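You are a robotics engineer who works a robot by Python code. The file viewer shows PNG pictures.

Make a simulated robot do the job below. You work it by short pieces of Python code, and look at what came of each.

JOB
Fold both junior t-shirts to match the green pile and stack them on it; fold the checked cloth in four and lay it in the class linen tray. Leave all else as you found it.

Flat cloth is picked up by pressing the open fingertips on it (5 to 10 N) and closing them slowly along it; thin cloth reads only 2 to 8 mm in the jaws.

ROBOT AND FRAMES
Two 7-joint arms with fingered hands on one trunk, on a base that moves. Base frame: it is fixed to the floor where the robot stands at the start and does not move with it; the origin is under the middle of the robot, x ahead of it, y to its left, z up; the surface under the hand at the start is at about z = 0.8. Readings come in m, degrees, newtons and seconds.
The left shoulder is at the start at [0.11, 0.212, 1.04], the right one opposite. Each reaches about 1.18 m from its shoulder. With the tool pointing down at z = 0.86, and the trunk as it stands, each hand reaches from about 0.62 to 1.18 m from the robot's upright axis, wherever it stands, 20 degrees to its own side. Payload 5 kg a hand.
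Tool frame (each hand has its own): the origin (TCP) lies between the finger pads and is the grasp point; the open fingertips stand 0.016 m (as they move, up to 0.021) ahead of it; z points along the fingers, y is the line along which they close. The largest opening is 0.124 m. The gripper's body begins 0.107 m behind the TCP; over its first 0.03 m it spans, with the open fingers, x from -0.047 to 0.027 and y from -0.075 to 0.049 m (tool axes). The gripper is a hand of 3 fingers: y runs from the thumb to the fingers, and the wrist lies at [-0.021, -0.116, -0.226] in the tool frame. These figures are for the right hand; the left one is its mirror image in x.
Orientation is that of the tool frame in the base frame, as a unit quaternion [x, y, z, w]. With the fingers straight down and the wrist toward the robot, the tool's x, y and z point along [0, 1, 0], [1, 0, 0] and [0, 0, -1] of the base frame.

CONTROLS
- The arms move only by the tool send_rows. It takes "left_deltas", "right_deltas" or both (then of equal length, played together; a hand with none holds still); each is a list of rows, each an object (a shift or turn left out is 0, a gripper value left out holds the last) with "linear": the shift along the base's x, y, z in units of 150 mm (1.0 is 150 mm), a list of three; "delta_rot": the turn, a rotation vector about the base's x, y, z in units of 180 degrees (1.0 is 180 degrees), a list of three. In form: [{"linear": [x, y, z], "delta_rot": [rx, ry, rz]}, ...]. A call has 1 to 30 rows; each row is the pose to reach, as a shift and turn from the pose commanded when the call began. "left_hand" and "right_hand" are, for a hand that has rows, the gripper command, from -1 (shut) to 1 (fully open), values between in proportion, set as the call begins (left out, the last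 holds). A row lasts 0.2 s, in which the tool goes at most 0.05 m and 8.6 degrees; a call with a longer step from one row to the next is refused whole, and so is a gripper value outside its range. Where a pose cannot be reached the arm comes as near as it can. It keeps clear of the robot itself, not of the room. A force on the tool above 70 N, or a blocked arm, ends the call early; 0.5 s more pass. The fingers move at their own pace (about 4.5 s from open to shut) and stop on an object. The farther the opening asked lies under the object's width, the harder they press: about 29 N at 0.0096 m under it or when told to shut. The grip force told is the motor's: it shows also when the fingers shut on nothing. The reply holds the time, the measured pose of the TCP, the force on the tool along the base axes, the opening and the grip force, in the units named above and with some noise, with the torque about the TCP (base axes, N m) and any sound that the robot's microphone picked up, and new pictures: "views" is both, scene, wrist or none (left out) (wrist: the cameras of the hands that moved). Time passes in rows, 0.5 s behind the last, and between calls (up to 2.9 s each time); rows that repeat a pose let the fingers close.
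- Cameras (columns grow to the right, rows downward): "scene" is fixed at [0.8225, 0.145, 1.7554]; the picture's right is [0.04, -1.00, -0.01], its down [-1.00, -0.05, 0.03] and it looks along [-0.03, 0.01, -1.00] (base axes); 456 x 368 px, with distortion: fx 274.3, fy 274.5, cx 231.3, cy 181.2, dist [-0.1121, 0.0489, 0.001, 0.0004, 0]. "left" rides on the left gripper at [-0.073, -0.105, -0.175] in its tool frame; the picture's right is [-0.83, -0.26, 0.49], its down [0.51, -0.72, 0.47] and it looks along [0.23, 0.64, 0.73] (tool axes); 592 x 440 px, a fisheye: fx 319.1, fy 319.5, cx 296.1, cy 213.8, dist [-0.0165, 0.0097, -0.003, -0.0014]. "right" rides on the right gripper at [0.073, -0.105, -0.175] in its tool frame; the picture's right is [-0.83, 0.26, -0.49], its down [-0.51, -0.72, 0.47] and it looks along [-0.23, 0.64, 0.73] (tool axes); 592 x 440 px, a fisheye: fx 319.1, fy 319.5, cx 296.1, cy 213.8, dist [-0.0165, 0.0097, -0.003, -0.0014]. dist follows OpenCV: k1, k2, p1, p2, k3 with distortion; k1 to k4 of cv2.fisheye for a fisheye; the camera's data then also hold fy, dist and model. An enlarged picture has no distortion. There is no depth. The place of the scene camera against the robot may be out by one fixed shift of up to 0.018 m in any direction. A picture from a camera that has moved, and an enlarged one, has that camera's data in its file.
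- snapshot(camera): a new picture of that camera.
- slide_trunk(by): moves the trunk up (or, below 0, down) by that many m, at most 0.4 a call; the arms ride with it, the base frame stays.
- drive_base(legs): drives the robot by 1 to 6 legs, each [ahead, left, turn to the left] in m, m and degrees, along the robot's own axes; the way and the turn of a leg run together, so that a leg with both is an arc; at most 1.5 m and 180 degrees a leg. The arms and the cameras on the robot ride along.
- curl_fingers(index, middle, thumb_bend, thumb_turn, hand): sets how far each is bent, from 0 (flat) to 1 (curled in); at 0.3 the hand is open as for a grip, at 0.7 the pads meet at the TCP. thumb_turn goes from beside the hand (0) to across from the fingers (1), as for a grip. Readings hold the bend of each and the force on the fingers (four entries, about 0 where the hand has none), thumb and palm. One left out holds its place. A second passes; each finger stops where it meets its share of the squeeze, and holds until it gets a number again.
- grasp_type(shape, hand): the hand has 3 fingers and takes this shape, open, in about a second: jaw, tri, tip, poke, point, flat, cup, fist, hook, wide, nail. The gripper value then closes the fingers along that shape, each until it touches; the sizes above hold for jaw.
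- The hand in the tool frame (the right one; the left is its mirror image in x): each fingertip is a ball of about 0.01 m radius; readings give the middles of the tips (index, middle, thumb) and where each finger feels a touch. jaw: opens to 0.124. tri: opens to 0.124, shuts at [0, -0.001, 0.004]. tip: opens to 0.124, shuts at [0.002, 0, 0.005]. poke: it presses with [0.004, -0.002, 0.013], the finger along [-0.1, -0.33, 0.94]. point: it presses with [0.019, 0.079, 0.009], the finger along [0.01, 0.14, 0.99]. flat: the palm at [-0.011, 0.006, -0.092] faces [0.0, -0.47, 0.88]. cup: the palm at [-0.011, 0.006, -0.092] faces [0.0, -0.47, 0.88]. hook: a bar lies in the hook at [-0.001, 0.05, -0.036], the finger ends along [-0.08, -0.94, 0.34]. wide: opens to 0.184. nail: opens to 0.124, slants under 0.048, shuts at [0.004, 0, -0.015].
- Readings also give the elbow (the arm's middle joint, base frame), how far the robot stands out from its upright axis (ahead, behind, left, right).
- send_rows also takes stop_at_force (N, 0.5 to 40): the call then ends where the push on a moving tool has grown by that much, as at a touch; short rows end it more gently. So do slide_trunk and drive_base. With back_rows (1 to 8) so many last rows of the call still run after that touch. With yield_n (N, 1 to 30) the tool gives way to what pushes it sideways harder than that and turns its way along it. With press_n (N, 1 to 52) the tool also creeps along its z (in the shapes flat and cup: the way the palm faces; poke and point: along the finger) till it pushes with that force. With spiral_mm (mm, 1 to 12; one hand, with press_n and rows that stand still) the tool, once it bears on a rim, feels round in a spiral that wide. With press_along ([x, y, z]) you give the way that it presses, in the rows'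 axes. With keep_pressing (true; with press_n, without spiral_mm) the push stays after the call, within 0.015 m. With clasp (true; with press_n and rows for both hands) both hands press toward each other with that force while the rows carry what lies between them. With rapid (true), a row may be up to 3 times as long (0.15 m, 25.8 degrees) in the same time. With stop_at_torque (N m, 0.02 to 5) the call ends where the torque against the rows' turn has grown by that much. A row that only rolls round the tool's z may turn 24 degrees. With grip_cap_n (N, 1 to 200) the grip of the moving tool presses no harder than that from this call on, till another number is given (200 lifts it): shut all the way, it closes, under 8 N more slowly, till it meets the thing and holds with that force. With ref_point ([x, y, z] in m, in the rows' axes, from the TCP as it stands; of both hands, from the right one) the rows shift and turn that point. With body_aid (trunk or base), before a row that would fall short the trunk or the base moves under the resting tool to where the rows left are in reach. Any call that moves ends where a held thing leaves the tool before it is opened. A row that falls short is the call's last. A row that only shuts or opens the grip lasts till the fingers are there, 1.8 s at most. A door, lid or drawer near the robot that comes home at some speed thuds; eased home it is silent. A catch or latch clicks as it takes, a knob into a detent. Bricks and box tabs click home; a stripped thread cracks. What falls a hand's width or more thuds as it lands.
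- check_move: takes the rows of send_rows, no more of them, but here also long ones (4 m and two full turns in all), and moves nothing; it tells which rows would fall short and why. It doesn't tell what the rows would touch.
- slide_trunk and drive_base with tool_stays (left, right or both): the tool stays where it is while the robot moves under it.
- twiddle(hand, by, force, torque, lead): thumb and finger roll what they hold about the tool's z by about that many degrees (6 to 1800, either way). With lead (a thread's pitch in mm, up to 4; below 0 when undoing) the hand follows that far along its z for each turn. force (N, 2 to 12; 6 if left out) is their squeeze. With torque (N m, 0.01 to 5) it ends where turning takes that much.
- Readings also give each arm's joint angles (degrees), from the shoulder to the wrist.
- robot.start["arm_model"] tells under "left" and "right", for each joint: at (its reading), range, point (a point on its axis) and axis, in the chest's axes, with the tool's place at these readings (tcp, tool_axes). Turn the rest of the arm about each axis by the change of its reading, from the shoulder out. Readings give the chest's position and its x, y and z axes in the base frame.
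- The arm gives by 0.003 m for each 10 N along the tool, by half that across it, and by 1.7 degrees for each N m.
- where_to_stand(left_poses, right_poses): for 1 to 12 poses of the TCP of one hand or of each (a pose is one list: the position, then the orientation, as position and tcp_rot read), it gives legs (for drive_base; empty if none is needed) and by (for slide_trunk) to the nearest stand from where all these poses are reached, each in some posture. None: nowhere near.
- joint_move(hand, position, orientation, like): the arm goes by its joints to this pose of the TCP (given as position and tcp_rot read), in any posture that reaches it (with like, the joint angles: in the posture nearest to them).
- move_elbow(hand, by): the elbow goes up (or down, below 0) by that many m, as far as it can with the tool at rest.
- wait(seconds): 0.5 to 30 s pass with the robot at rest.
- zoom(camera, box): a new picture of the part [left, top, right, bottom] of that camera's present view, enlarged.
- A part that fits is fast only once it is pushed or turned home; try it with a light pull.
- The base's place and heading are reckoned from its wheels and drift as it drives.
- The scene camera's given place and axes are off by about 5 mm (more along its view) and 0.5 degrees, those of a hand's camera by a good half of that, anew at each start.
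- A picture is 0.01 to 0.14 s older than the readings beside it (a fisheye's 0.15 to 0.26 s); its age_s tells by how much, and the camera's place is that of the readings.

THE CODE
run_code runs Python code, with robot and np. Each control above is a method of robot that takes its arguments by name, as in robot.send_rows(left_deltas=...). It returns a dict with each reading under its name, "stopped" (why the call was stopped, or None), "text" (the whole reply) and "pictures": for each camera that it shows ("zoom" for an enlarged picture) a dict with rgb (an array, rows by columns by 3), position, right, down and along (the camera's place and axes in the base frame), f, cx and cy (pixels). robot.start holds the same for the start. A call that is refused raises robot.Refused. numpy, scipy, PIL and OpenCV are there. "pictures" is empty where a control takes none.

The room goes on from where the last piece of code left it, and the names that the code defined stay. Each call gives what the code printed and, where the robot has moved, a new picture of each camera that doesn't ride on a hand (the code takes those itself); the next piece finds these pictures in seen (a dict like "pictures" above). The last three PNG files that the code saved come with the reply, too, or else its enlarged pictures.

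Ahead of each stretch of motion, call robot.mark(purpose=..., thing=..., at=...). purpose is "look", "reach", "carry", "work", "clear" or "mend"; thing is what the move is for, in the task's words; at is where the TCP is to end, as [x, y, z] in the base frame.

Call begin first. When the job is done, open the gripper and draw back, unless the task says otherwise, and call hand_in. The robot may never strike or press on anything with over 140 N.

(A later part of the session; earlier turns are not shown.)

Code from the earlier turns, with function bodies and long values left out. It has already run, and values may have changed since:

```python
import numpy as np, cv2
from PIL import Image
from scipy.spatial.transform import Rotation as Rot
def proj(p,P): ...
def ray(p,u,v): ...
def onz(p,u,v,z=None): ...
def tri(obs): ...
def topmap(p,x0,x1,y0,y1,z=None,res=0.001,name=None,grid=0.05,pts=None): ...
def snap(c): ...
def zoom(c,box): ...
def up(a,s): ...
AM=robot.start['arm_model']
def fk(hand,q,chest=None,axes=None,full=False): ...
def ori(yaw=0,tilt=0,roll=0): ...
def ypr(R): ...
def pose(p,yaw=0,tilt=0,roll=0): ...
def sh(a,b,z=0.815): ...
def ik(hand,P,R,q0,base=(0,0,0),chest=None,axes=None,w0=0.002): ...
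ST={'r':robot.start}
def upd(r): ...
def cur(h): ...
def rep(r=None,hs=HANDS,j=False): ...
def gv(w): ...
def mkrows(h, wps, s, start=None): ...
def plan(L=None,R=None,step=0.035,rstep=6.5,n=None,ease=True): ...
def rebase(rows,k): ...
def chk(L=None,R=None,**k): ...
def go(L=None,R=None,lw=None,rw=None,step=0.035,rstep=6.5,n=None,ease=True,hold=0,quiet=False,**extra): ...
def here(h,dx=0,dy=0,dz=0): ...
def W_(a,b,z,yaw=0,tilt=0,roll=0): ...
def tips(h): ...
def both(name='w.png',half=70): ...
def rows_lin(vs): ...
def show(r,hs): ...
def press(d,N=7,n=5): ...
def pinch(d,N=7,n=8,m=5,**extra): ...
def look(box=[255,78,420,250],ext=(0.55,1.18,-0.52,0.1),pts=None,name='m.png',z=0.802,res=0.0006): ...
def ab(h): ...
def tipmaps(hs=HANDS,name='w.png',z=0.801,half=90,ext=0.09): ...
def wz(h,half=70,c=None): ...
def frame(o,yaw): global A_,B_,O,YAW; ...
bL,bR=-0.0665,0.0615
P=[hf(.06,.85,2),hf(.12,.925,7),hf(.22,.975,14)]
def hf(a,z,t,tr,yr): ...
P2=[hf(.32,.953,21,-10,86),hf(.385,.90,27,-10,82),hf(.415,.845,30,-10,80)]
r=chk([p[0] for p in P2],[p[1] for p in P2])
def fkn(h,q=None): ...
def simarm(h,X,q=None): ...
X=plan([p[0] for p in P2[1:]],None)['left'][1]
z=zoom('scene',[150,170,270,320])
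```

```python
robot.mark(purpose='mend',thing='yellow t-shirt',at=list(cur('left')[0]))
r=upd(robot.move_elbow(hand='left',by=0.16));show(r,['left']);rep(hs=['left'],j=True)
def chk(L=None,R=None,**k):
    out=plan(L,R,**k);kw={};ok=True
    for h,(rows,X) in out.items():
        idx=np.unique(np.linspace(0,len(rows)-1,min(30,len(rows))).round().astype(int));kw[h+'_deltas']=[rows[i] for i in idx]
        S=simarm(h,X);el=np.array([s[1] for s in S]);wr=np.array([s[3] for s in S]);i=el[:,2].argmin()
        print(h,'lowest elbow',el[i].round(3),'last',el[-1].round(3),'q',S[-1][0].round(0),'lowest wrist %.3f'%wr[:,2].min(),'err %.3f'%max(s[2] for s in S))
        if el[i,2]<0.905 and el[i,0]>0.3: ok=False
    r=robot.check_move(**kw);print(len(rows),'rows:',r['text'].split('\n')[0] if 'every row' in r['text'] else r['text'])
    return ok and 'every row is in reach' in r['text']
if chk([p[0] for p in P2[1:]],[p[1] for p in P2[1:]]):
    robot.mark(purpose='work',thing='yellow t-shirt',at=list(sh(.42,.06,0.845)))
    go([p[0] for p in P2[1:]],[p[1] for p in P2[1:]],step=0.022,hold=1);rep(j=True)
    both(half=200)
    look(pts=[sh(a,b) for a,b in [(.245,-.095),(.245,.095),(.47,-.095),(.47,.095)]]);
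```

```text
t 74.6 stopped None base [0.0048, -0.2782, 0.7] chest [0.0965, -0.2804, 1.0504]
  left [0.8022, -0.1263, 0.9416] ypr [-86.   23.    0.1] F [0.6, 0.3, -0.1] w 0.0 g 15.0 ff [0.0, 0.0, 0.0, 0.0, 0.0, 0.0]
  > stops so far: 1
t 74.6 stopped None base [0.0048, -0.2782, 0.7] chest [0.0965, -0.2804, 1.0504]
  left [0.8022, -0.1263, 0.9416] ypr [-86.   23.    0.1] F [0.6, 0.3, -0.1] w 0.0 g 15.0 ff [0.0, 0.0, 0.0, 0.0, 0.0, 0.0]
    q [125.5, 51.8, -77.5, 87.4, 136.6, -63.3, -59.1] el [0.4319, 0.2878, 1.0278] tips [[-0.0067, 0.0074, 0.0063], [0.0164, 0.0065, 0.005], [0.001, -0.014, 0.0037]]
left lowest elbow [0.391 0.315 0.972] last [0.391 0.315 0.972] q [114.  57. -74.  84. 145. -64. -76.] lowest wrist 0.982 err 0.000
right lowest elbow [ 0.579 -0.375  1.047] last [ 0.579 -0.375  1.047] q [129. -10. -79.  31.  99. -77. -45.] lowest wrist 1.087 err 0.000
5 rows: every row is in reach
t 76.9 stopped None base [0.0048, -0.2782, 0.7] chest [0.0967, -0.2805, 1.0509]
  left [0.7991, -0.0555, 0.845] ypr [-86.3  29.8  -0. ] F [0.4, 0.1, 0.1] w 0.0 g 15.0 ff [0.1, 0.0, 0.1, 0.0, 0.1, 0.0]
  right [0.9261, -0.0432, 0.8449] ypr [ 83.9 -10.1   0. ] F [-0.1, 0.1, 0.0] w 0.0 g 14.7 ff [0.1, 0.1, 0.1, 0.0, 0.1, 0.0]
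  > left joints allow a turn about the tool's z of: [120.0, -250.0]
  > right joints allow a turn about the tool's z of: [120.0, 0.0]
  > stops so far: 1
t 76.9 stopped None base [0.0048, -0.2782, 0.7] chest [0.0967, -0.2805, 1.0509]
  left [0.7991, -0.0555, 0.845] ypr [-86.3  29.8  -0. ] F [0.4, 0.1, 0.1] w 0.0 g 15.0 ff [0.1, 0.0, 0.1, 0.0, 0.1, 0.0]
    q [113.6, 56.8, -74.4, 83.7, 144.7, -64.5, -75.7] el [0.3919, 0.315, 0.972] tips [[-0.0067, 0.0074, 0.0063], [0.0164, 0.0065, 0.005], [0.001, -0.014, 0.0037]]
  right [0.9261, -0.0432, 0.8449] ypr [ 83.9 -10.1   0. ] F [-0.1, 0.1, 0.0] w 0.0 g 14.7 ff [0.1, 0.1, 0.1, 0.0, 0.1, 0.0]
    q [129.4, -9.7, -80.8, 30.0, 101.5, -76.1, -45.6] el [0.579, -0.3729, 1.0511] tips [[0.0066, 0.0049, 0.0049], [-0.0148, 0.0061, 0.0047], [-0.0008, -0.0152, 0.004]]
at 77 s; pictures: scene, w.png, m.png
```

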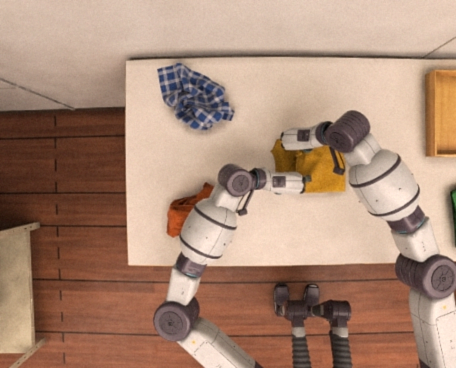

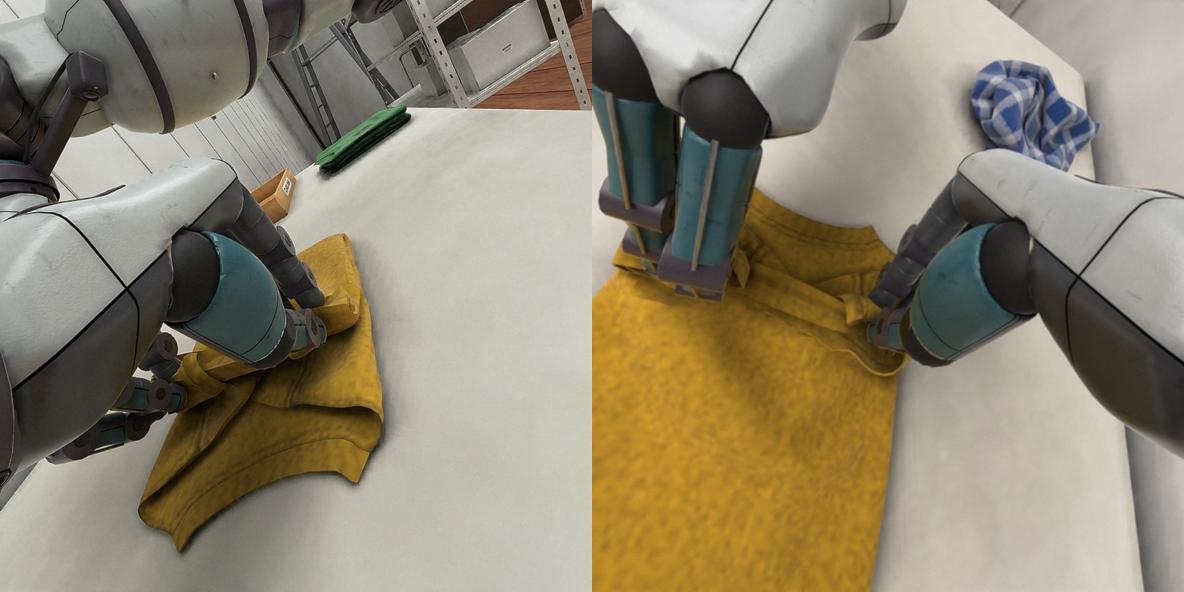

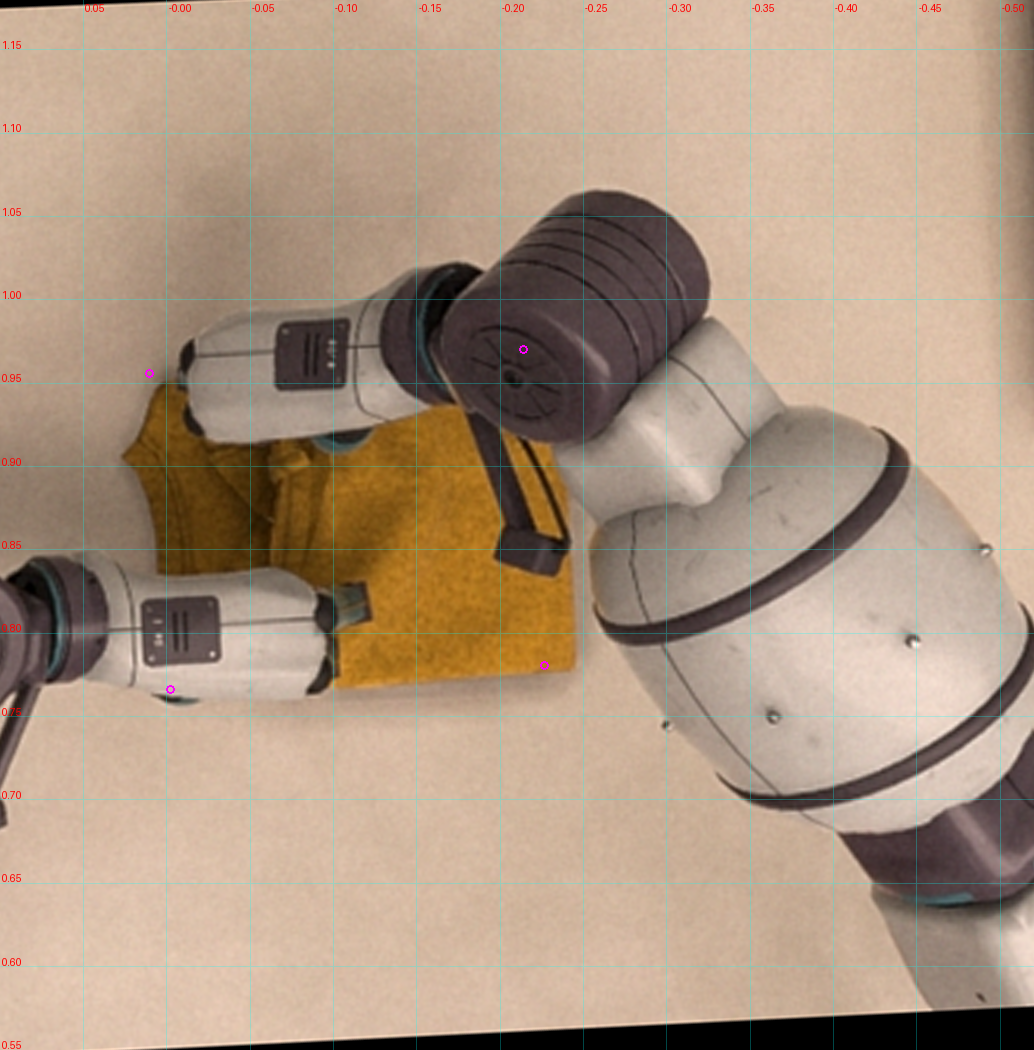

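```python
P3=[hf(.428,.843,20,-5,78)]
P4=[hf(.44,.843,8,0,76),hf(.475,.842,0,3,73),hf(.495,.86,0,8,70)]
chk([p[0] for p in P3+P4],[p[1] for p in P3+P4])
go([p[0] for p in P3],[p[1] for p in P3],n=2,quiet=True)
robot.mark(purpose='clear',thing='yellow t-shirt',at=list(sh(.495,.06,0.86)))
go([p[0] for p in P4[:1]],[p[1] for p in P4[:1]],lw=0.036,rw=0.036,n=4,hold=1,quiet=True)
go([p[0] for p in P4[1:]],[p[1] for p in P4[1:]],step=0.02)
both(half=150)
look(pts=[sh(a,b) for a,b in [(.245,-.095),(.245,.095),(.47,-.095),(.47,.095)]]);
```

```text
left lowest elbow [0.394 0.315 0.981] last [0.4   0.314 1.044] q [129.  57. -85.  85. 122. -76. -61.] lowest wrist 0.994 err 0.000
right lowest elbow [ 0.588 -0.42   1.021] last [ 0.588 -0.42   1.021] q [126.  -4. -78.  46. 100. -56. -29.] lowest wrist 1.062 err 0.000
7 rows: every row is in reach
t 80.8 stopped None base [0.0049, -0.2781, 0.7] chest [0.0972, -0.2801, 1.0509]
  left [0.7934, 0.0243, 0.8598] ypr [-86.4   0.3   0.1] F [0.3, 0.1, -0.1] w 0.0357 g 0.0 ff [0.1, 0.1, 0.0, 0.0, 0.0, 0.0]
  right [0.9205, 0.0368, 0.8596] ypr [73.8  7.7  0.1] F [0.2, -0.2, 0.1] w 0.0369 g 0.0 ff [0.0, 0.1, 0.1, 0.0, 0.0, 0.0]
  > left joints allow a turn about the tool's z of: [100.0, -150.0]
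  > right joints allow a turn about the tool's z of: [60.0, -20.0]
  > stops so far: 1
at 81 s; pictures: scene, w.png, m.png
```

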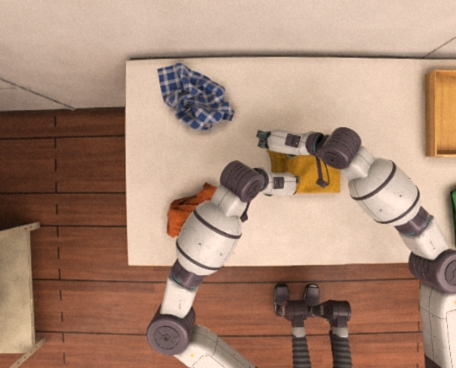

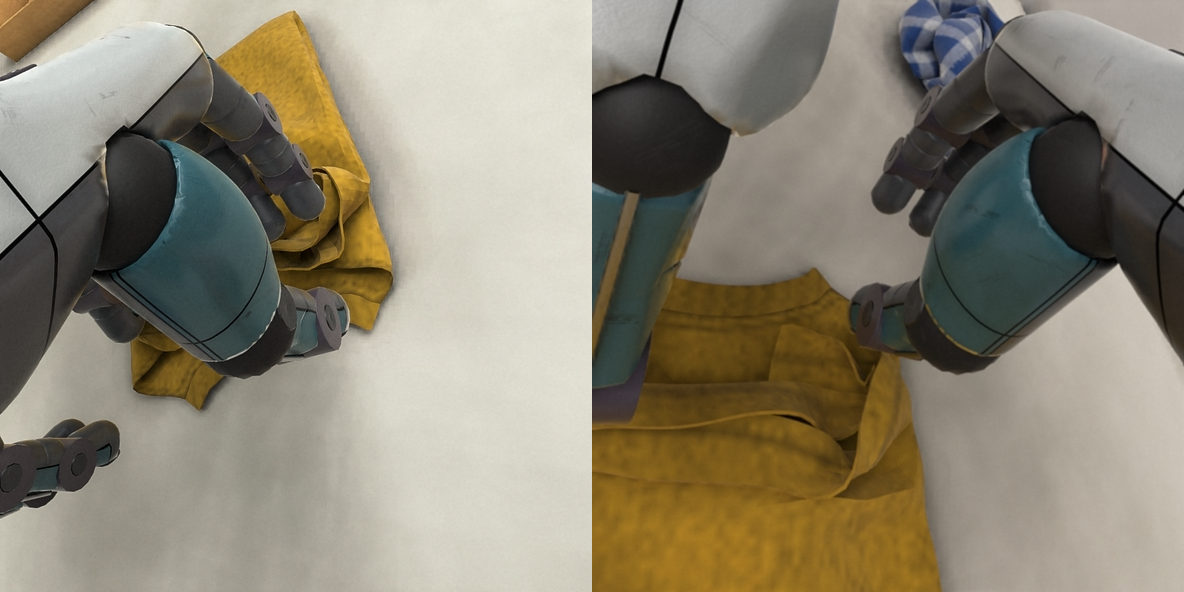

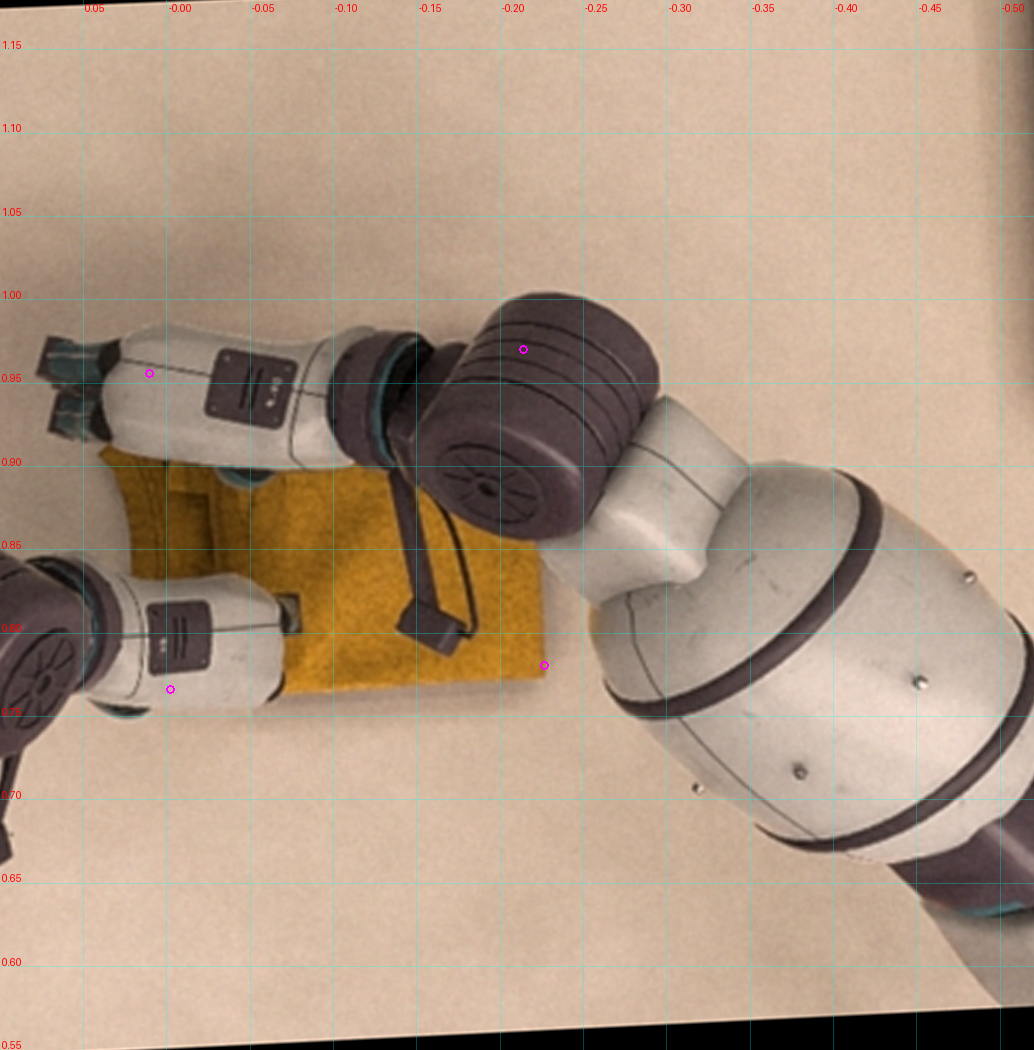

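```python
Lw=[[0.795,0.025,0.90,-86,0,0],[0.81,0.02,0.93,-86,0,0]]
Rw=[[0.915,0.0,0.93,70,8,0],[0.90,-0.30,0.97,60,5,0]]
if chk(Lw,Rw): go(Lw,Rw,step=0.035)
both(half=200)
z=wz('right',60,c=[0.85,-0.03,0.82]);up(z['rgb'],1.5).save('z1.png')
look(box=[255,125,350,205],ext=(0.72,1.0,-0.28,0.08),z=0.812,res=0.0004);
```

```text
left lowest elbow [0.401 0.314 1.046] last [0.419 0.298 1.071] q [134.  54. -84.  80. 123. -81. -59.] lowest wrist 1.092 err 0.000
right lowest elbow [ 0.59  -0.429  1.043] last [ 0.531 -0.722  1.098] q [136.  33. -84.  79. 104. -60. -14.] lowest wrist 1.080 err 0.000
14 rows: every row is in reach
t 84.4 stopped None base [0.0048, -0.2781, 0.7] chest [0.0966, -0.2801, 1.0509]
  left [0.809, 0.0202, 0.9309] ypr [-85.9  -0.2   0.1] F [0.1, 0.0, -0.2] w 0.0357 g 0.1 ff [0.0, 0.0, 0.0, 0.0, 0.0, 0.0]
  right [0.8994, -0.299, 0.9705] ypr [60.1  5.6  0.1] F [-0.2, 0.2, 0.1] w 0.0369 g 0.1 ff [0.0, 0.0, 0.0, 0.1, 0.1, 0.0]
  > left joints allow a turn about the tool's z of: [110.0, -230.0]
  > right joints allow a turn about the tool's z of: [190.0, -90.0]
  > stops so far: 1
at 84 s; pictures: scene, w.png, z1.png, m.png
```

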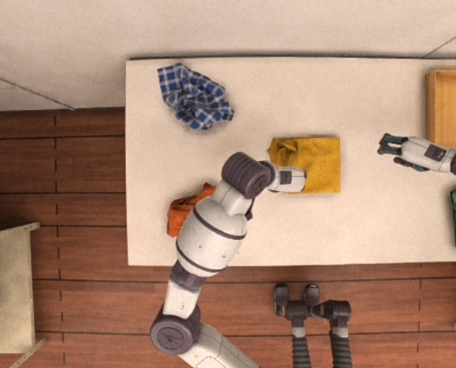

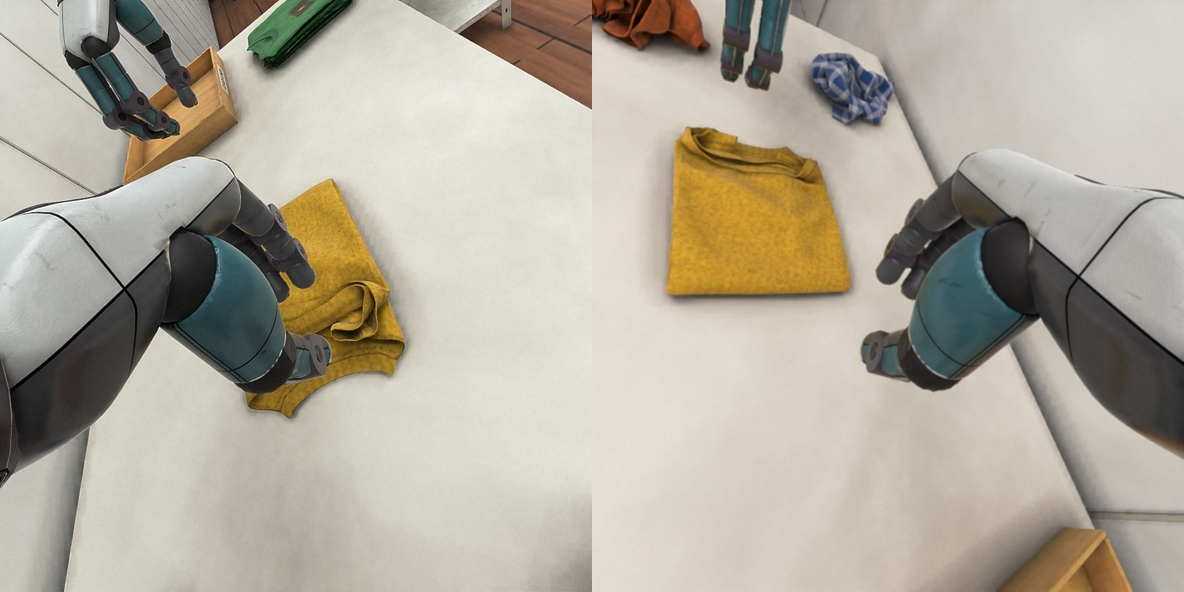

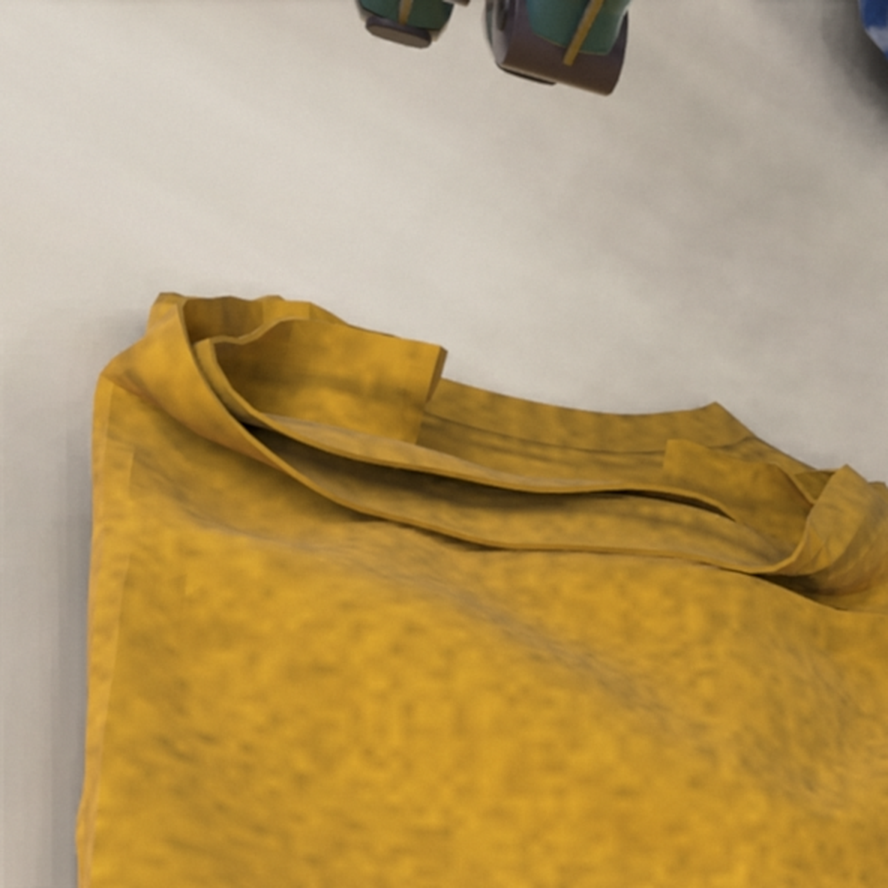

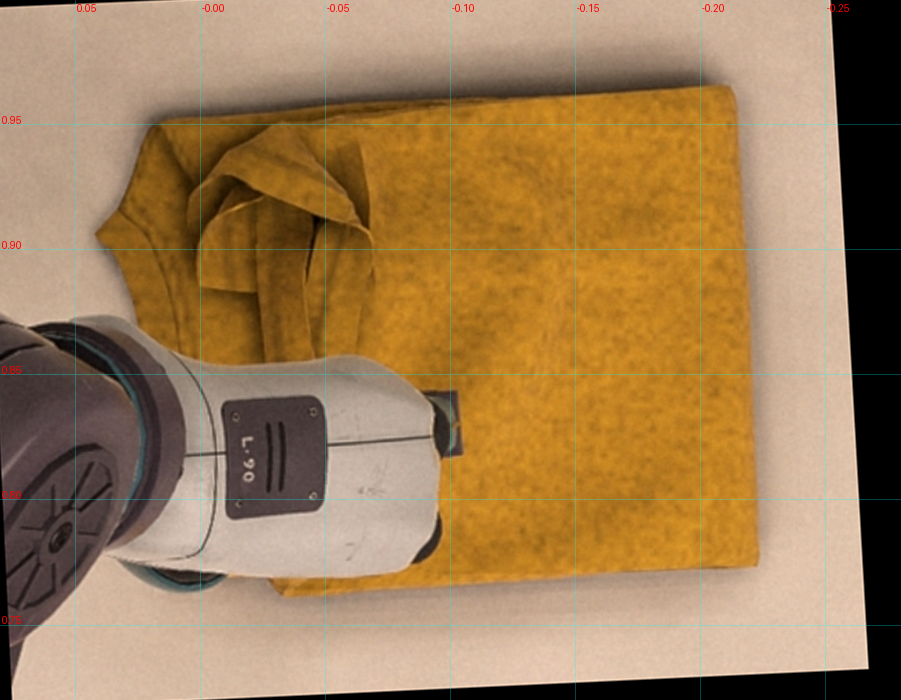

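```python
ZR=z;ZS=zoom('scene',[255,125,350,205])
def mp(p,x,y,z): return (p,)+tuple(proj(p,[x,y,z]))
print(tri([mp(ZS,0.904,-0.069,0.812),(ZR,790/1.5,574/1.5)]))
print(tri([mp(ZS,0.883,0.0,0.812),(ZR,667/1.5,441/1.5)]))
print(tri([mp(ZS,0.906,0.042,0.812),(ZR,717/1.5,403/1.5)]))
for q in [(500,548),(360,512),(110,375),(443,348),(160,295)]:
    print(q,[onz(ZR,q[0]/1.5,q[1]/1.5,zz).round(3) for zz in (0.815,0.825,0.835)])
a=wz('left',75,c=[0.82,-0.03,0.82]);up(a['rgb'],1.5).save('z1.png');ZL=a
```

```text
(array([ 0.9034012 , -0.06174623,  0.84736966]), [array([ 1.2, -3.4]), array([-7.2, -2.2])])
(array([0.88488144, 0.0012512 , 0.8241304 ]), [array([ 1. , -3.5]), array([-7.2, -2.3])])
(array([0.90747426, 0.04131752, 0.8081339 ]), [array([ 0.4, -1.5]), array([-2.8, -0.9])])
(500, 548) [array([ 0.848, -0.041,  0.815]), array([ 0.846, -0.051,  0.825]), array([ 0.844, -0.061,  0.835])]
(360, 512) [array([ 0.818, -0.039,  0.815]), array([ 0.817, -0.049,  0.825]), array([ 0.816, -0.06 ,  0.835])]
(110, 375) [array([ 0.768, -0.014,  0.815]), array([ 0.768, -0.025,  0.825]), array([ 0.769, -0.036,  0.835])]
(443, 348) [array([0.836, 0.025, 0.815]), array([0.834, 0.013, 0.825]), array([0.832, 0.   , 0.835])]
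(160, 295) [array([0.775, 0.017, 0.815]), array([0.775, 0.005, 0.825]), array([ 0.775, -0.007,  0.835])]
at 84 s; pictures: z1.png
```

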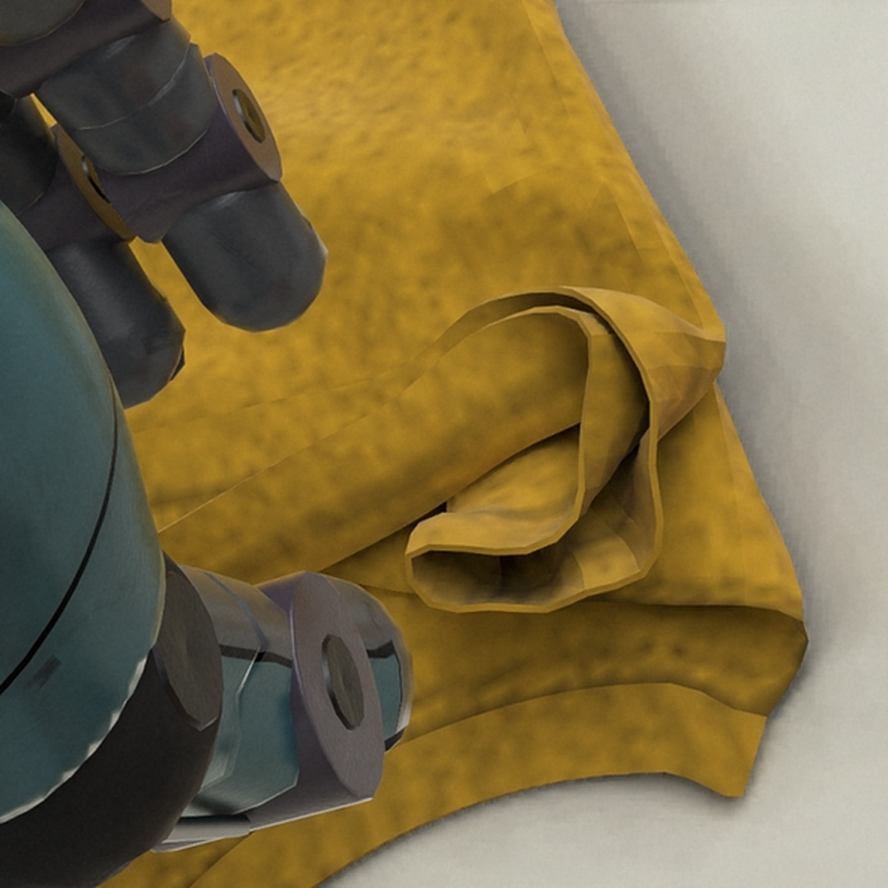

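```python
Lw=[[0.85,-0.085,0.895,-30,0,0],[0.859,-0.112,0.85,-15,0,0],[0.859,-0.10,0.836,-15,0,0]]
Lw2=[[0.857,-0.06,0.832,-15,0,0],[0.854,-0.01,0.829,-15,0,0],[0.852,0.035,0.829,-15,0,0],[0.852,0.05,0.88,-22,0,0]]
if chk(Lw+Lw2):
    robot.mark(purpose='mend',thing='yellow t-shirt',at=[0.852,0.035,0.829])
    go(Lw,lw=0.07,step=0.028,quiet=True)
    go(Lw2,step=0.016)
    z=wz('right',80,c=[0.85,-0.03,0.82]);a=wz('left',130,c=[0.85,-0.05,0.82])
    W=Image.new('RGB',(1184,592));W.paste(up(a['rgb'],1),(0,0));W.paste(up(z['rgb'],1),(592,0));W.save('w.png')
    look(box=[255,125,350,205],ext=(0.72,1.0,-0.28,0.08),z=0.812,res=0.0004);
```

```text
left lowest elbow [0.418 0.299 1.068] last [0.369 0.333 1.086] q [140.  61. -97.  96.  87. -56.  15.] lowest wrist 1.055 err 0.000
21 rows: every row is in reach
t 91.1 stopped None base [0.0048, -0.2781, 0.7] chest [0.0968, -0.2802, 1.0513]
  left [0.8525, 0.0498, 0.8797] ypr [-21.9   0.1   0.1] F [0.4, -0.1, 0.2] w 0.0703 g 0.1 ff [0.0, 0.1, 0.0, 0.0, 0.1, 0.0]
  > left joints allow a turn about the tool's z of: [160.0, -180.0]
  > stops so far: 1
at 91 s; pictures: scene, w.png, m.png
```

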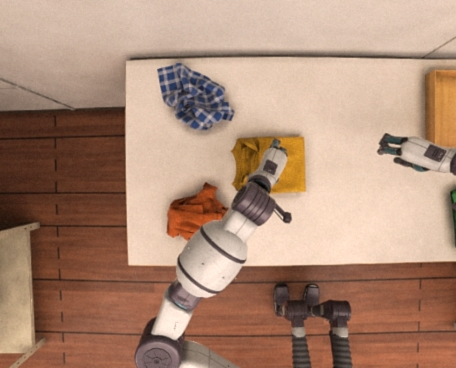

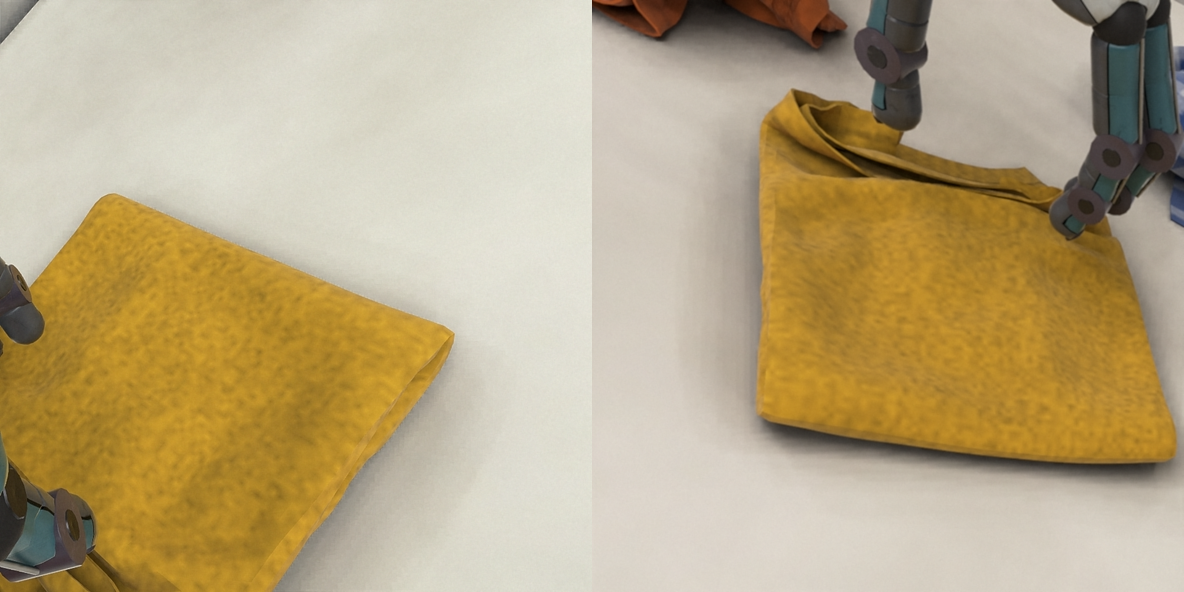

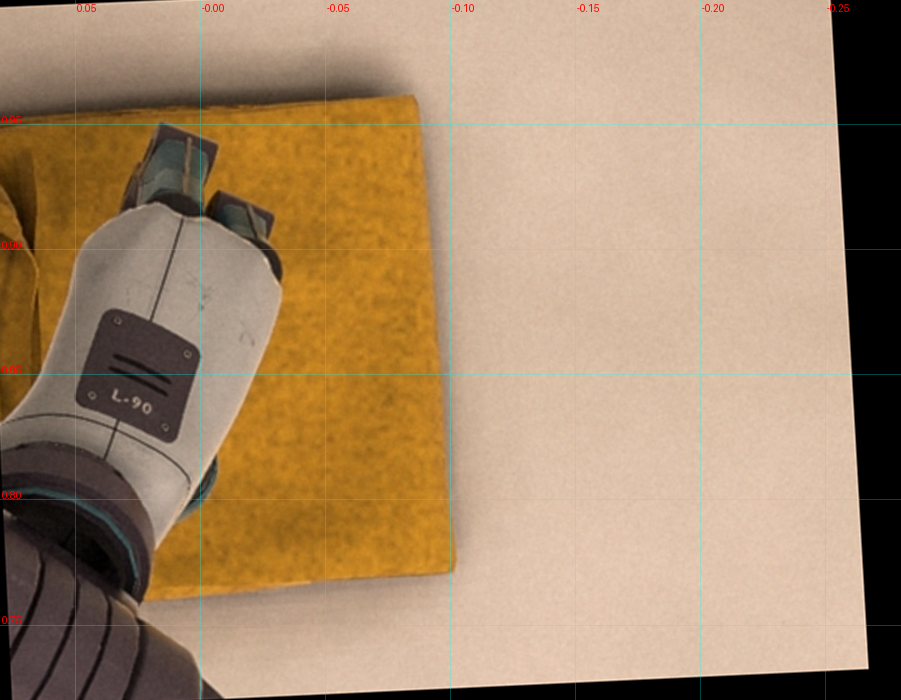

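```python
Rw=[[0.872,-0.09,0.89,72,12,0],[0.866,-0.055,0.832,75,15,0]]
Lw=[[0.853,0.045,0.875,-22,0,0],[0.853,0.04,0.86,-22,0,0]]
if chk(Lw,Rw):
    robot.mark(purpose='mend',thing='yellow t-shirt',at=[0.866,-0.055,0.816])
    go(Lw,Rw,rw=0.012,step=0.03)
    r=upd(robot.send_rows(right_deltas=rows_lin([[0,0,-0.006]]+[[0,0,-0.011]]*3),press_n=6,press_along=[0,0,-1],keep_pressing=True));show(r,['right'])
    Lw2=[[0.853,0.038,0.834,-22,0,0],[0.852,0.07,0.83,-22,0,0],[0.849,0.12,0.828,-22,0,0],[0.847,0.165,0.828,-22,0,0],[0.847,0.175,0.875,-30,0,0]]
    if chk(Lw2):
        go(Lw2,step=0.014);rep(hs=['right'])
        z=wz('right',120,c=[0.85,0.07,0.82]);a=wz('left',130,c=[0.85,0.08,0.82])
        W=Image.new('RGB',(1184,592));W.paste(up(a['rgb'],1),(0,0));W.paste(up(z['rgb'],1),(592,0));W.save('w.png')
```

```text
left lowest elbow [0.373 0.331 1.084] last [0.373 0.331 1.084] q [139.  60. -99.  96.  85. -54.  17.] lowest wrist 1.086 err 0.000
right lowest elbow [ 0.583 -0.584  1.   ] last [ 0.583 -0.584  1.   ] q [123.  16. -84.  74. 102. -44. -24.] lowest wrist 1.020 err 0.000
11 rows: every row is in reach
t 94.0 stopped None base [0.0048, -0.2781, 0.7] chest [0.0969, -0.2803, 1.05]
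  left [0.853, 0.0402, 0.8603] ypr [-21.9   0.1   0.1] F [0.1, 0.0, -0.2] w 0.0703 g 0.1 ff [0.0, 0.1, 0.0, 0.0, 0.0, 0.1]
  right [0.8659, -0.0549, 0.8317] ypr [74.9 14.6 -0.3] F [0.0, -0.3, 0.0] w 0.0101 g 0.2 ff [0.1, 0.0, 0.1, 0.1, 0.1, 0.0]
  > left joints allow a turn about the tool's z of: [170.0, -170.0]
  > right joints allow a turn about the tool's z of: [200.0, -80.0]
  > stops so far: 1
t 95.3 stopped None base [0.0048, -0.2781, 0.7] chest [0.0965, -0.2804, 1.0501]
  right [0.8655, -0.0551, 0.8195] ypr [74.8 14.7 -0.4] F [-0.2, -0.8, 5.0] w 0.013 g 0.0 ff [0.1, 0.0, 0.0, 0.0, 0.1, 0.0]
  > stops so far: 1
left lowest elbow [0.325 0.36  1.061] last [0.328 0.358 1.071] q [138.  67. -95.  86. 102. -57. -14.] lowest wrist 1.054 err 0.000
7 rows: every row is in reach
t 100.1 stopped None base [0.0048, -0.2781, 0.7] chest [0.0963, -0.2802, 1.0509]
  left [0.8474, 0.1748, 0.8745] ypr [-30.3  -0.2  -0.1] F [0.0, 0.3, -0.1] w 0.0705 g 0.0 ff [0.0, 0.0, 0.0, 0.1, 0.1, 0.0]
  > left joints allow a turn about the tool's z of: [140.0, -200.0]
  > stops so far: 1
t 100.1 stopped None base [0.0048, -0.2781, 0.7] chest [0.0963, -0.2802, 1.0509]
  right [0.8654, -0.0552, 0.8172] ypr [74.8 14.8 -0.3] F [0.4, 0.2, 6.4] w 0.0078 g 0.6 ff [0.1, 0.0, 0.1, 0.0, 0.0, 0.0]
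at 100 s; pictures: scene, w.png
```

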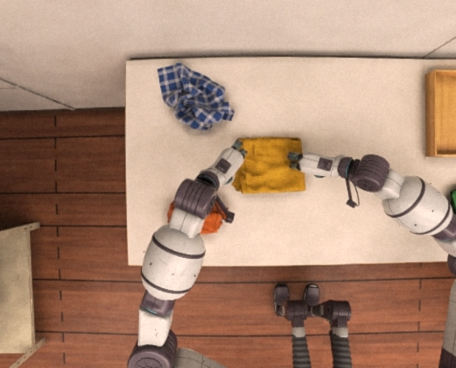

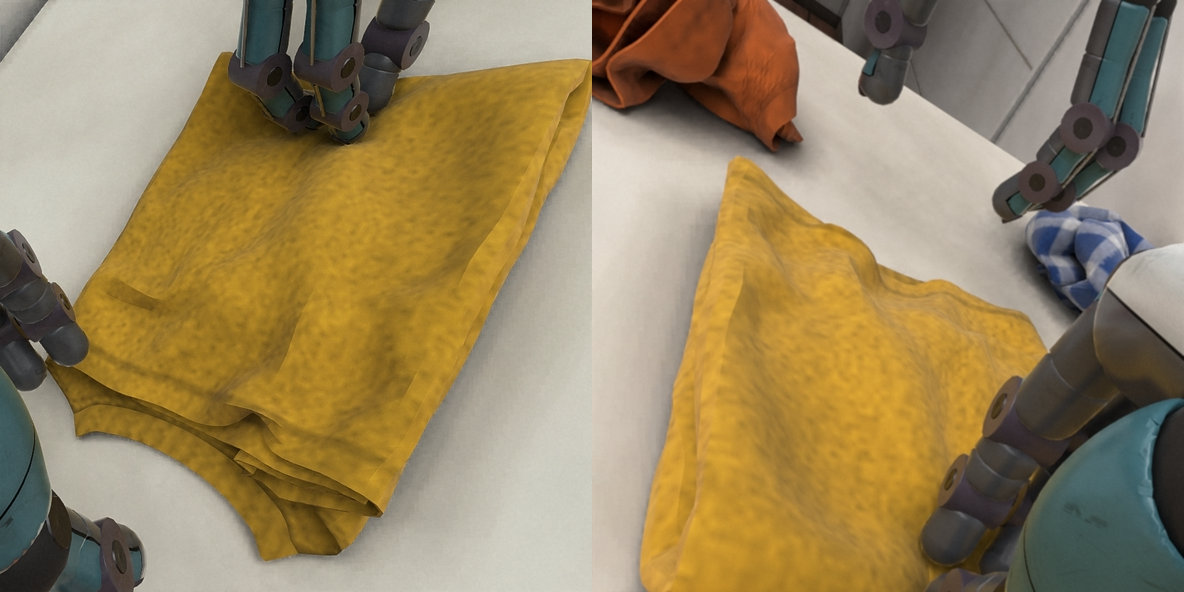

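```python
PA=np.array([np.cos(np.radians(11.5)),np.sin(np.radians(11.5))]);PB=np.array([-PA[1],PA[0]])
PC=np.array([0.716,-0.746])
def pl(u,v,z,yaw=0,tilt=0,roll=0): return np.r_[PC+u*PA+v*PB,z,11.5+yaw,tilt,roll]
tests=[pl(.1,0,1.1,0,25),pl(0,0,1.0,0,35),pl(-.11,0,.86,0,45),pl(-.16,0,.86,0,45),pl(-.11,0,.86,0,20)]
print(robot.where_to_stand(left_poses=[pose(t[:3],*t[3:]) for t in tests])['text'])
for base in [(-0.05,-0.5,0),(-0.12,-0.55,0),(-0.12,-0.6,0),(-0.1,-0.5,-12),(-0.1,-0.58,-12)]:
    print(base)
    for t in tests:
        q,e,ea,m,el=ik('left',t[:3],ori(*t[3:]),np.array([110,30,-60,100,40,-90,60.]),base)
        print('  ',np.round(t,2),q.round(0),'%.3f %.1f m%.0f'%(e,ea,m),el.round(2))
look(box=[225,125,320,205],ext=(0.72,1.0,-0.16,0.2),z=0.812,res=0.0004);
```

```text
legs: [[0.0, -0.15, 0.0], [0.0, 0.0, -30.0]]
by: 0.0
(-0.05, -0.5, 0)
   [ 0.81 -0.73  1.1  11.5  25.    0.  ] [144.   0. -83.  80.  42. -98.  83.] 0.000 0.0 m17 [ 0.52 -0.32  1.17]
   [ 0.72 -0.75  1.   11.5  35.    0.  ] [ 144.   -1.  -95.   99.   36. -106.  103.] 0.000 0.0 m9 [ 0.52 -0.33  1.16]
   [ 0.61 -0.77  0.86 11.5  45.    0.  ] [ 147.  -15. -115.  108.   39. -115.  132.] 0.000 0.0 m0 [ 0.5  -0.44  1.17]
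   [ 0.56 -0.78  0.86 11.5  45.    0.  ] [ 153.  -20. -116.  110.   49. -115.  140.] 0.000 0.0 m0 [ 0.46 -0.49  1.21]
   [ 0.61 -0.77  0.86 11.5  20.    0.  ] [ 143.   -5. -102.  106.   52. -104.  120.] 0.000 0.0 m11 [ 0.52 -0.37  1.15]
(-0.12, -0.55, 0)
   [ 0.81 -0.73  1.1  11.5  25.    0.  ] [139.   3. -77.  75.  35. -93.  74.] 0.000 0.0 m22 [ 0.46 -0.35  1.13]
   [ 0.72 -0.75  1.   11.5  35.    0.  ] [ 135.    6.  -88.   96.   25. -103.   92.] 0.000 0.0 m12 [ 0.47 -0.33  1.1 ]
   [ 0.61 -0.77  0.86 11.5  45.    0.  ] [ 135.   -2. -108.  108.   19. -115.  115.] 0.000 0.0 m0 [ 0.47 -0.39  1.08]
   [ 0.56 -0.78  0.86 11.5  45.    0.  ] [ 145.   -9. -115.  111.   35. -115.  130.] 0.000 0.0 m0 [ 0.44 -0.44  1.16]
   [ 0.61 -0.77  0.86 11.5  20.    0.  ] [ 138.    3. -100.  104.   45. -101.  112.] 0.000 0.0 m14 [ 0.46 -0.35  1.11]
(-0.12, -0.6, 0)
   [ 0.81 -0.73  1.1  11.5  25.    0.  ] [138.   9. -77.  80.  35. -93.  73.] 0.000 0.0 m22 [ 0.46 -0.35  1.13]
   [ 0.72 -0.75  1.   11.5  35.    0.  ] [ 135.   11.  -87.  102.   24. -103.   91.] 0.000 0.0 m12 [ 0.46 -0.33  1.09]
   [ 0.61 -0.77  0.86 11.5  45.    0.  ] [ 136.    4. -109.  114.   19. -115.  116.] 0.000 0.0 m0 [ 0.47 -0.39  1.09]
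   [ 0.56 -0.78  0.86 11.5  45.    0.  ] [ 147.   -4. -117.  117.   34. -115.  132.] 0.000 0.0 m0 [ 0.45 -0.45  1.17]
   [ 0.61 -0.77  0.86 11.5  20.    0.  ] [ 138.    9. -100.  110.   44. -101.  112.] 0.000 0.0 m14 [ 0.46 -0.35  1.11]
(-0.1, -0.5, -12)
   [ 0.81 -0.73  1.1  11.5  25.    0.  ] [141.  15. -82.  82.  38. -99.  80.] 0.000 0.0 m16 [ 0.52 -0.33  1.15]
   [ 0.72 -0.75  1.   11.5  35.    0.  ] [ 142.   14.  -95.  102.   32. -107.  101.] 0.000 0.0 m8 [ 0.52 -0.33  1.14]
   [ 0.61 -0.77  0.86 11.5  45.    0.  ] [ 147.    0. -119.  111.   38. -115.  132.] 0.000 0.0 m0 [ 0.5  -0.44  1.17]
   [ 0.56 -0.78  0.86 11.5  45.    0.  ] [ 152.   -7. -122.  113.   48. -115.  141.] 0.000 0.0 m0 [ 0.46 -0.49  1.21]
   [ 0.61 -0.77  0.86 11.5  20.    0.  ] [ 143.   10. -105.  108.   51. -104.  120.] 0.000 0.0 m11 [ 0.52 -0.37  1.15]
(-0.1, -0.58, -12)
   [ 0.81 -0.73  1.1  11.5  25.    0.  ] [141.  24. -81.  91.  39. -99.  79.] 0.000 0.0 m16 [ 0.52 -0.33  1.14]
   [ 0.72 -0.75  1.   11.5  35.    0.  ] [ 135.   24.  -87.  111.   25. -110.   94.] 0.000 0.0 m5 [ 0.52 -0.33  1.09]
   [ 0.61 -0.77  0.86 11.5  45.    0.  ] [ 64.  -4. -45. 121. -57. -93.  40.] 0.000 0.0 m19 [ 0.27 -0.5   0.62]
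   [ 0.56 -0.78  0.86 11.5  45.    0.  ] [ 155.   -0. -126.  124.   47. -115.  146.] 0.000 0.0 m0 [ 0.47 -0.52  1.24]
   [ 0.61 -0.77  0.86 11.5  20.    0.  ] [ 142.   19. -105.  118.   48. -105.  119.] 0.000 0.0 m10 [ 0.52 -0.37  1.14]
at 100 s; pictures: scene, m.png
```

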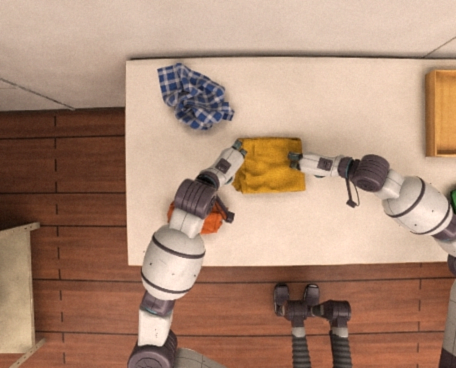

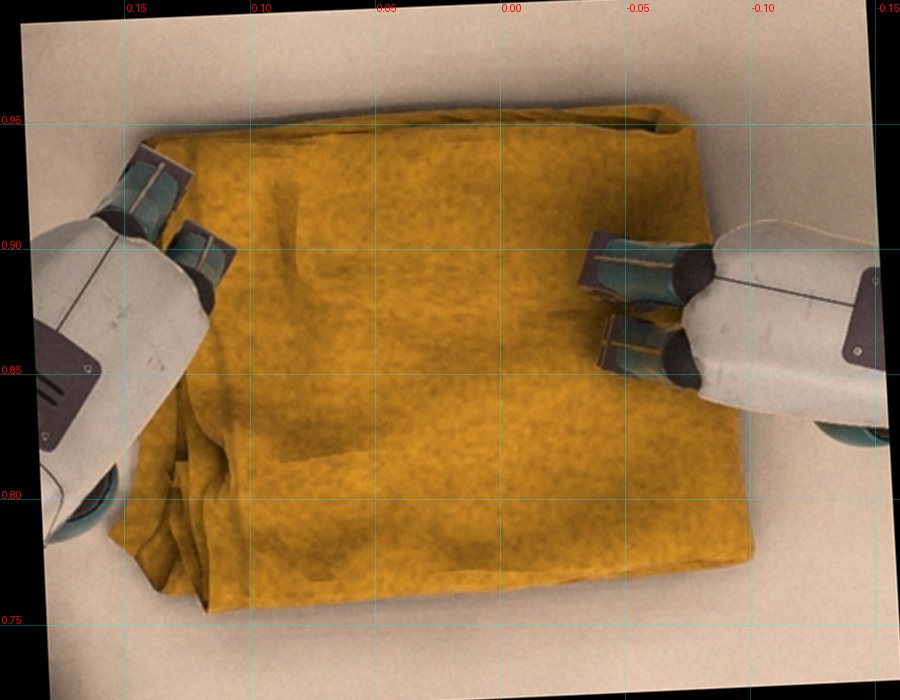

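```python
for base in [(-0.2,-0.55,0),(-0.25,-0.58,0),(-0.3,-0.6,0),(-0.25,-0.65,8)]:
    print(base)
    for t in [pl(.1,0,1.1,0,25),pl(-.11,0,.86,0,40),pl(-.16,0,.86,0,30),pl(-.11,0,.86,0,20)]:
        q,e,ea,m,el=ik('left',t[:3],ori(*t[3:]),np.array([135,10,-95,100,30,-95,90.]),base)
        print('  ',np.round(t,2),q.round(0),'%.3f %.1f m%.0f'%(e,ea,m),el.round(2))
Lw=[[0.858,0.07,0.90,-60,0,0],[0.867,-0.05,0.885,-84,0,0],[0.868,-0.063,0.845,-84,0,0]]
Rw=[[0.868,-0.15,0.90,72,12,0],[0.86,-0.40,0.99,62,8,0],[0.85,-0.5,1.01,58,8,0]]
chk(Lw,Rw)
```

```text
(-0.2, -0.55, 0)
   [ 0.81 -0.73  1.1  11.5  25.    0.  ] [136.  -3. -72.  58.  29. -84.  65.] 0.000 0.0 m20 [ 0.38 -0.4   1.11]
   [ 0.61 -0.77  0.86 11.5  40.    0.  ] [ 104.    1.  -75.   98.  -14. -105.   76.] 0.000 0.0 m10 [ 0.35 -0.37  0.85]
   [ 0.56 -0.78  0.86 11.5  30.    0.  ] [ 133.    1.  -99.  102.   30. -106.  108.] 0.000 0.0 m9 [ 0.39 -0.36  1.07]
   [ 0.61 -0.77  0.86 11.5  20.    0.  ] [132.   4. -94.  94.  37. -97. 100.] 0.000 0.0 m18 [ 0.39 -0.34  1.06]
(-0.25, -0.58, 0)
   [ 0.81 -0.73  1.1  11.5  25.    0.  ] [136.  -4. -69.  48.  28. -78.  60.] 0.000 0.0 m19 [ 0.33 -0.44  1.11]
   [ 0.61 -0.77  0.86 11.5  40.    0.  ] [ 109.    5.  -78.   95.   -8. -100.   81.] 0.000 0.0 m15 [ 0.31 -0.36  0.88]
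   [ 0.56 -0.78  0.86 11.5  30.    0.  ] [ 126.    6.  -93.   99.   22. -103.   99.] 0.000 0.0 m12 [ 0.34 -0.36  1.02]
   [ 0.61 -0.77  0.86 11.5  20.    0.  ] [128.   7. -90.  91.  32. -94.  93.] 0.000 0.0 m21 [ 0.34 -0.35  1.03]
(-0.3, -0.6, 0)
   [ 0.81 -0.73  1.1  11.5  25.    0.  ] [138.  -9. -68.  31.  29. -68.  54.] 0.000 0.0 m14 [ 0.27 -0.5   1.13]
   [ 0.61 -0.77  0.86 11.5  40.    0.  ] [102.   4. -68.  90. -15. -92.  72.] 0.000 0.0 m23 [ 0.24 -0.39  0.84]
   [ 0.56 -0.78  0.86 11.5  30.    0.  ] [118.   7. -83.  95.  12. -99.  87.] 0.000 0.0 m16 [ 0.28 -0.36  0.96]
   [ 0.61 -0.77  0.86 11.5  20.    0.  ] [124.   7. -85.  85.  28. -91.  86.] 0.000 0.0 m24 [ 0.29 -0.36  1.01]
(-0.25, -0.65, 8)
   [ 0.81 -0.73  1.1  11.5  25.    0.  ] [137.  -8. -71.  46.  32. -73.  58.] 0.000 0.0 m15 [ 0.3  -0.46  1.12]
   [ 0.61 -0.77  0.86 11.5  40.    0.  ] [109.   4. -79.  97.  -6. -96.  80.] 0.000 0.0 m19 [ 0.28 -0.37  0.89]
   [ 0.56 -0.78  0.86 11.5  30.    0.  ] [ 121.    4.  -88.  101.   16. -100.   92.] 0.000 0.0 m15 [ 0.3  -0.36  0.98]
   [ 0.61 -0.77  0.86 11.5  20.    0.  ] [126.   4. -88.  92.  30. -92.  89.] 0.000 0.0 m23 [ 0.3  -0.36  1.02]
left lowest elbow [0.476 0.242 1.051] last [0.476 0.242 1.051] q [130.  44. -89.  74. 122. -71. -59.] lowest wrist 1.070 err 0.000
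right lowest elbow [ 0.581 -0.587  0.992] last [ 0.429 -0.851  1.081] q [135.  53. -78.  87. 110. -66. -23.] lowest wrist 1.012 err 0.000
19 rows: every row is in reach
at 100 s; pictures: scene
```

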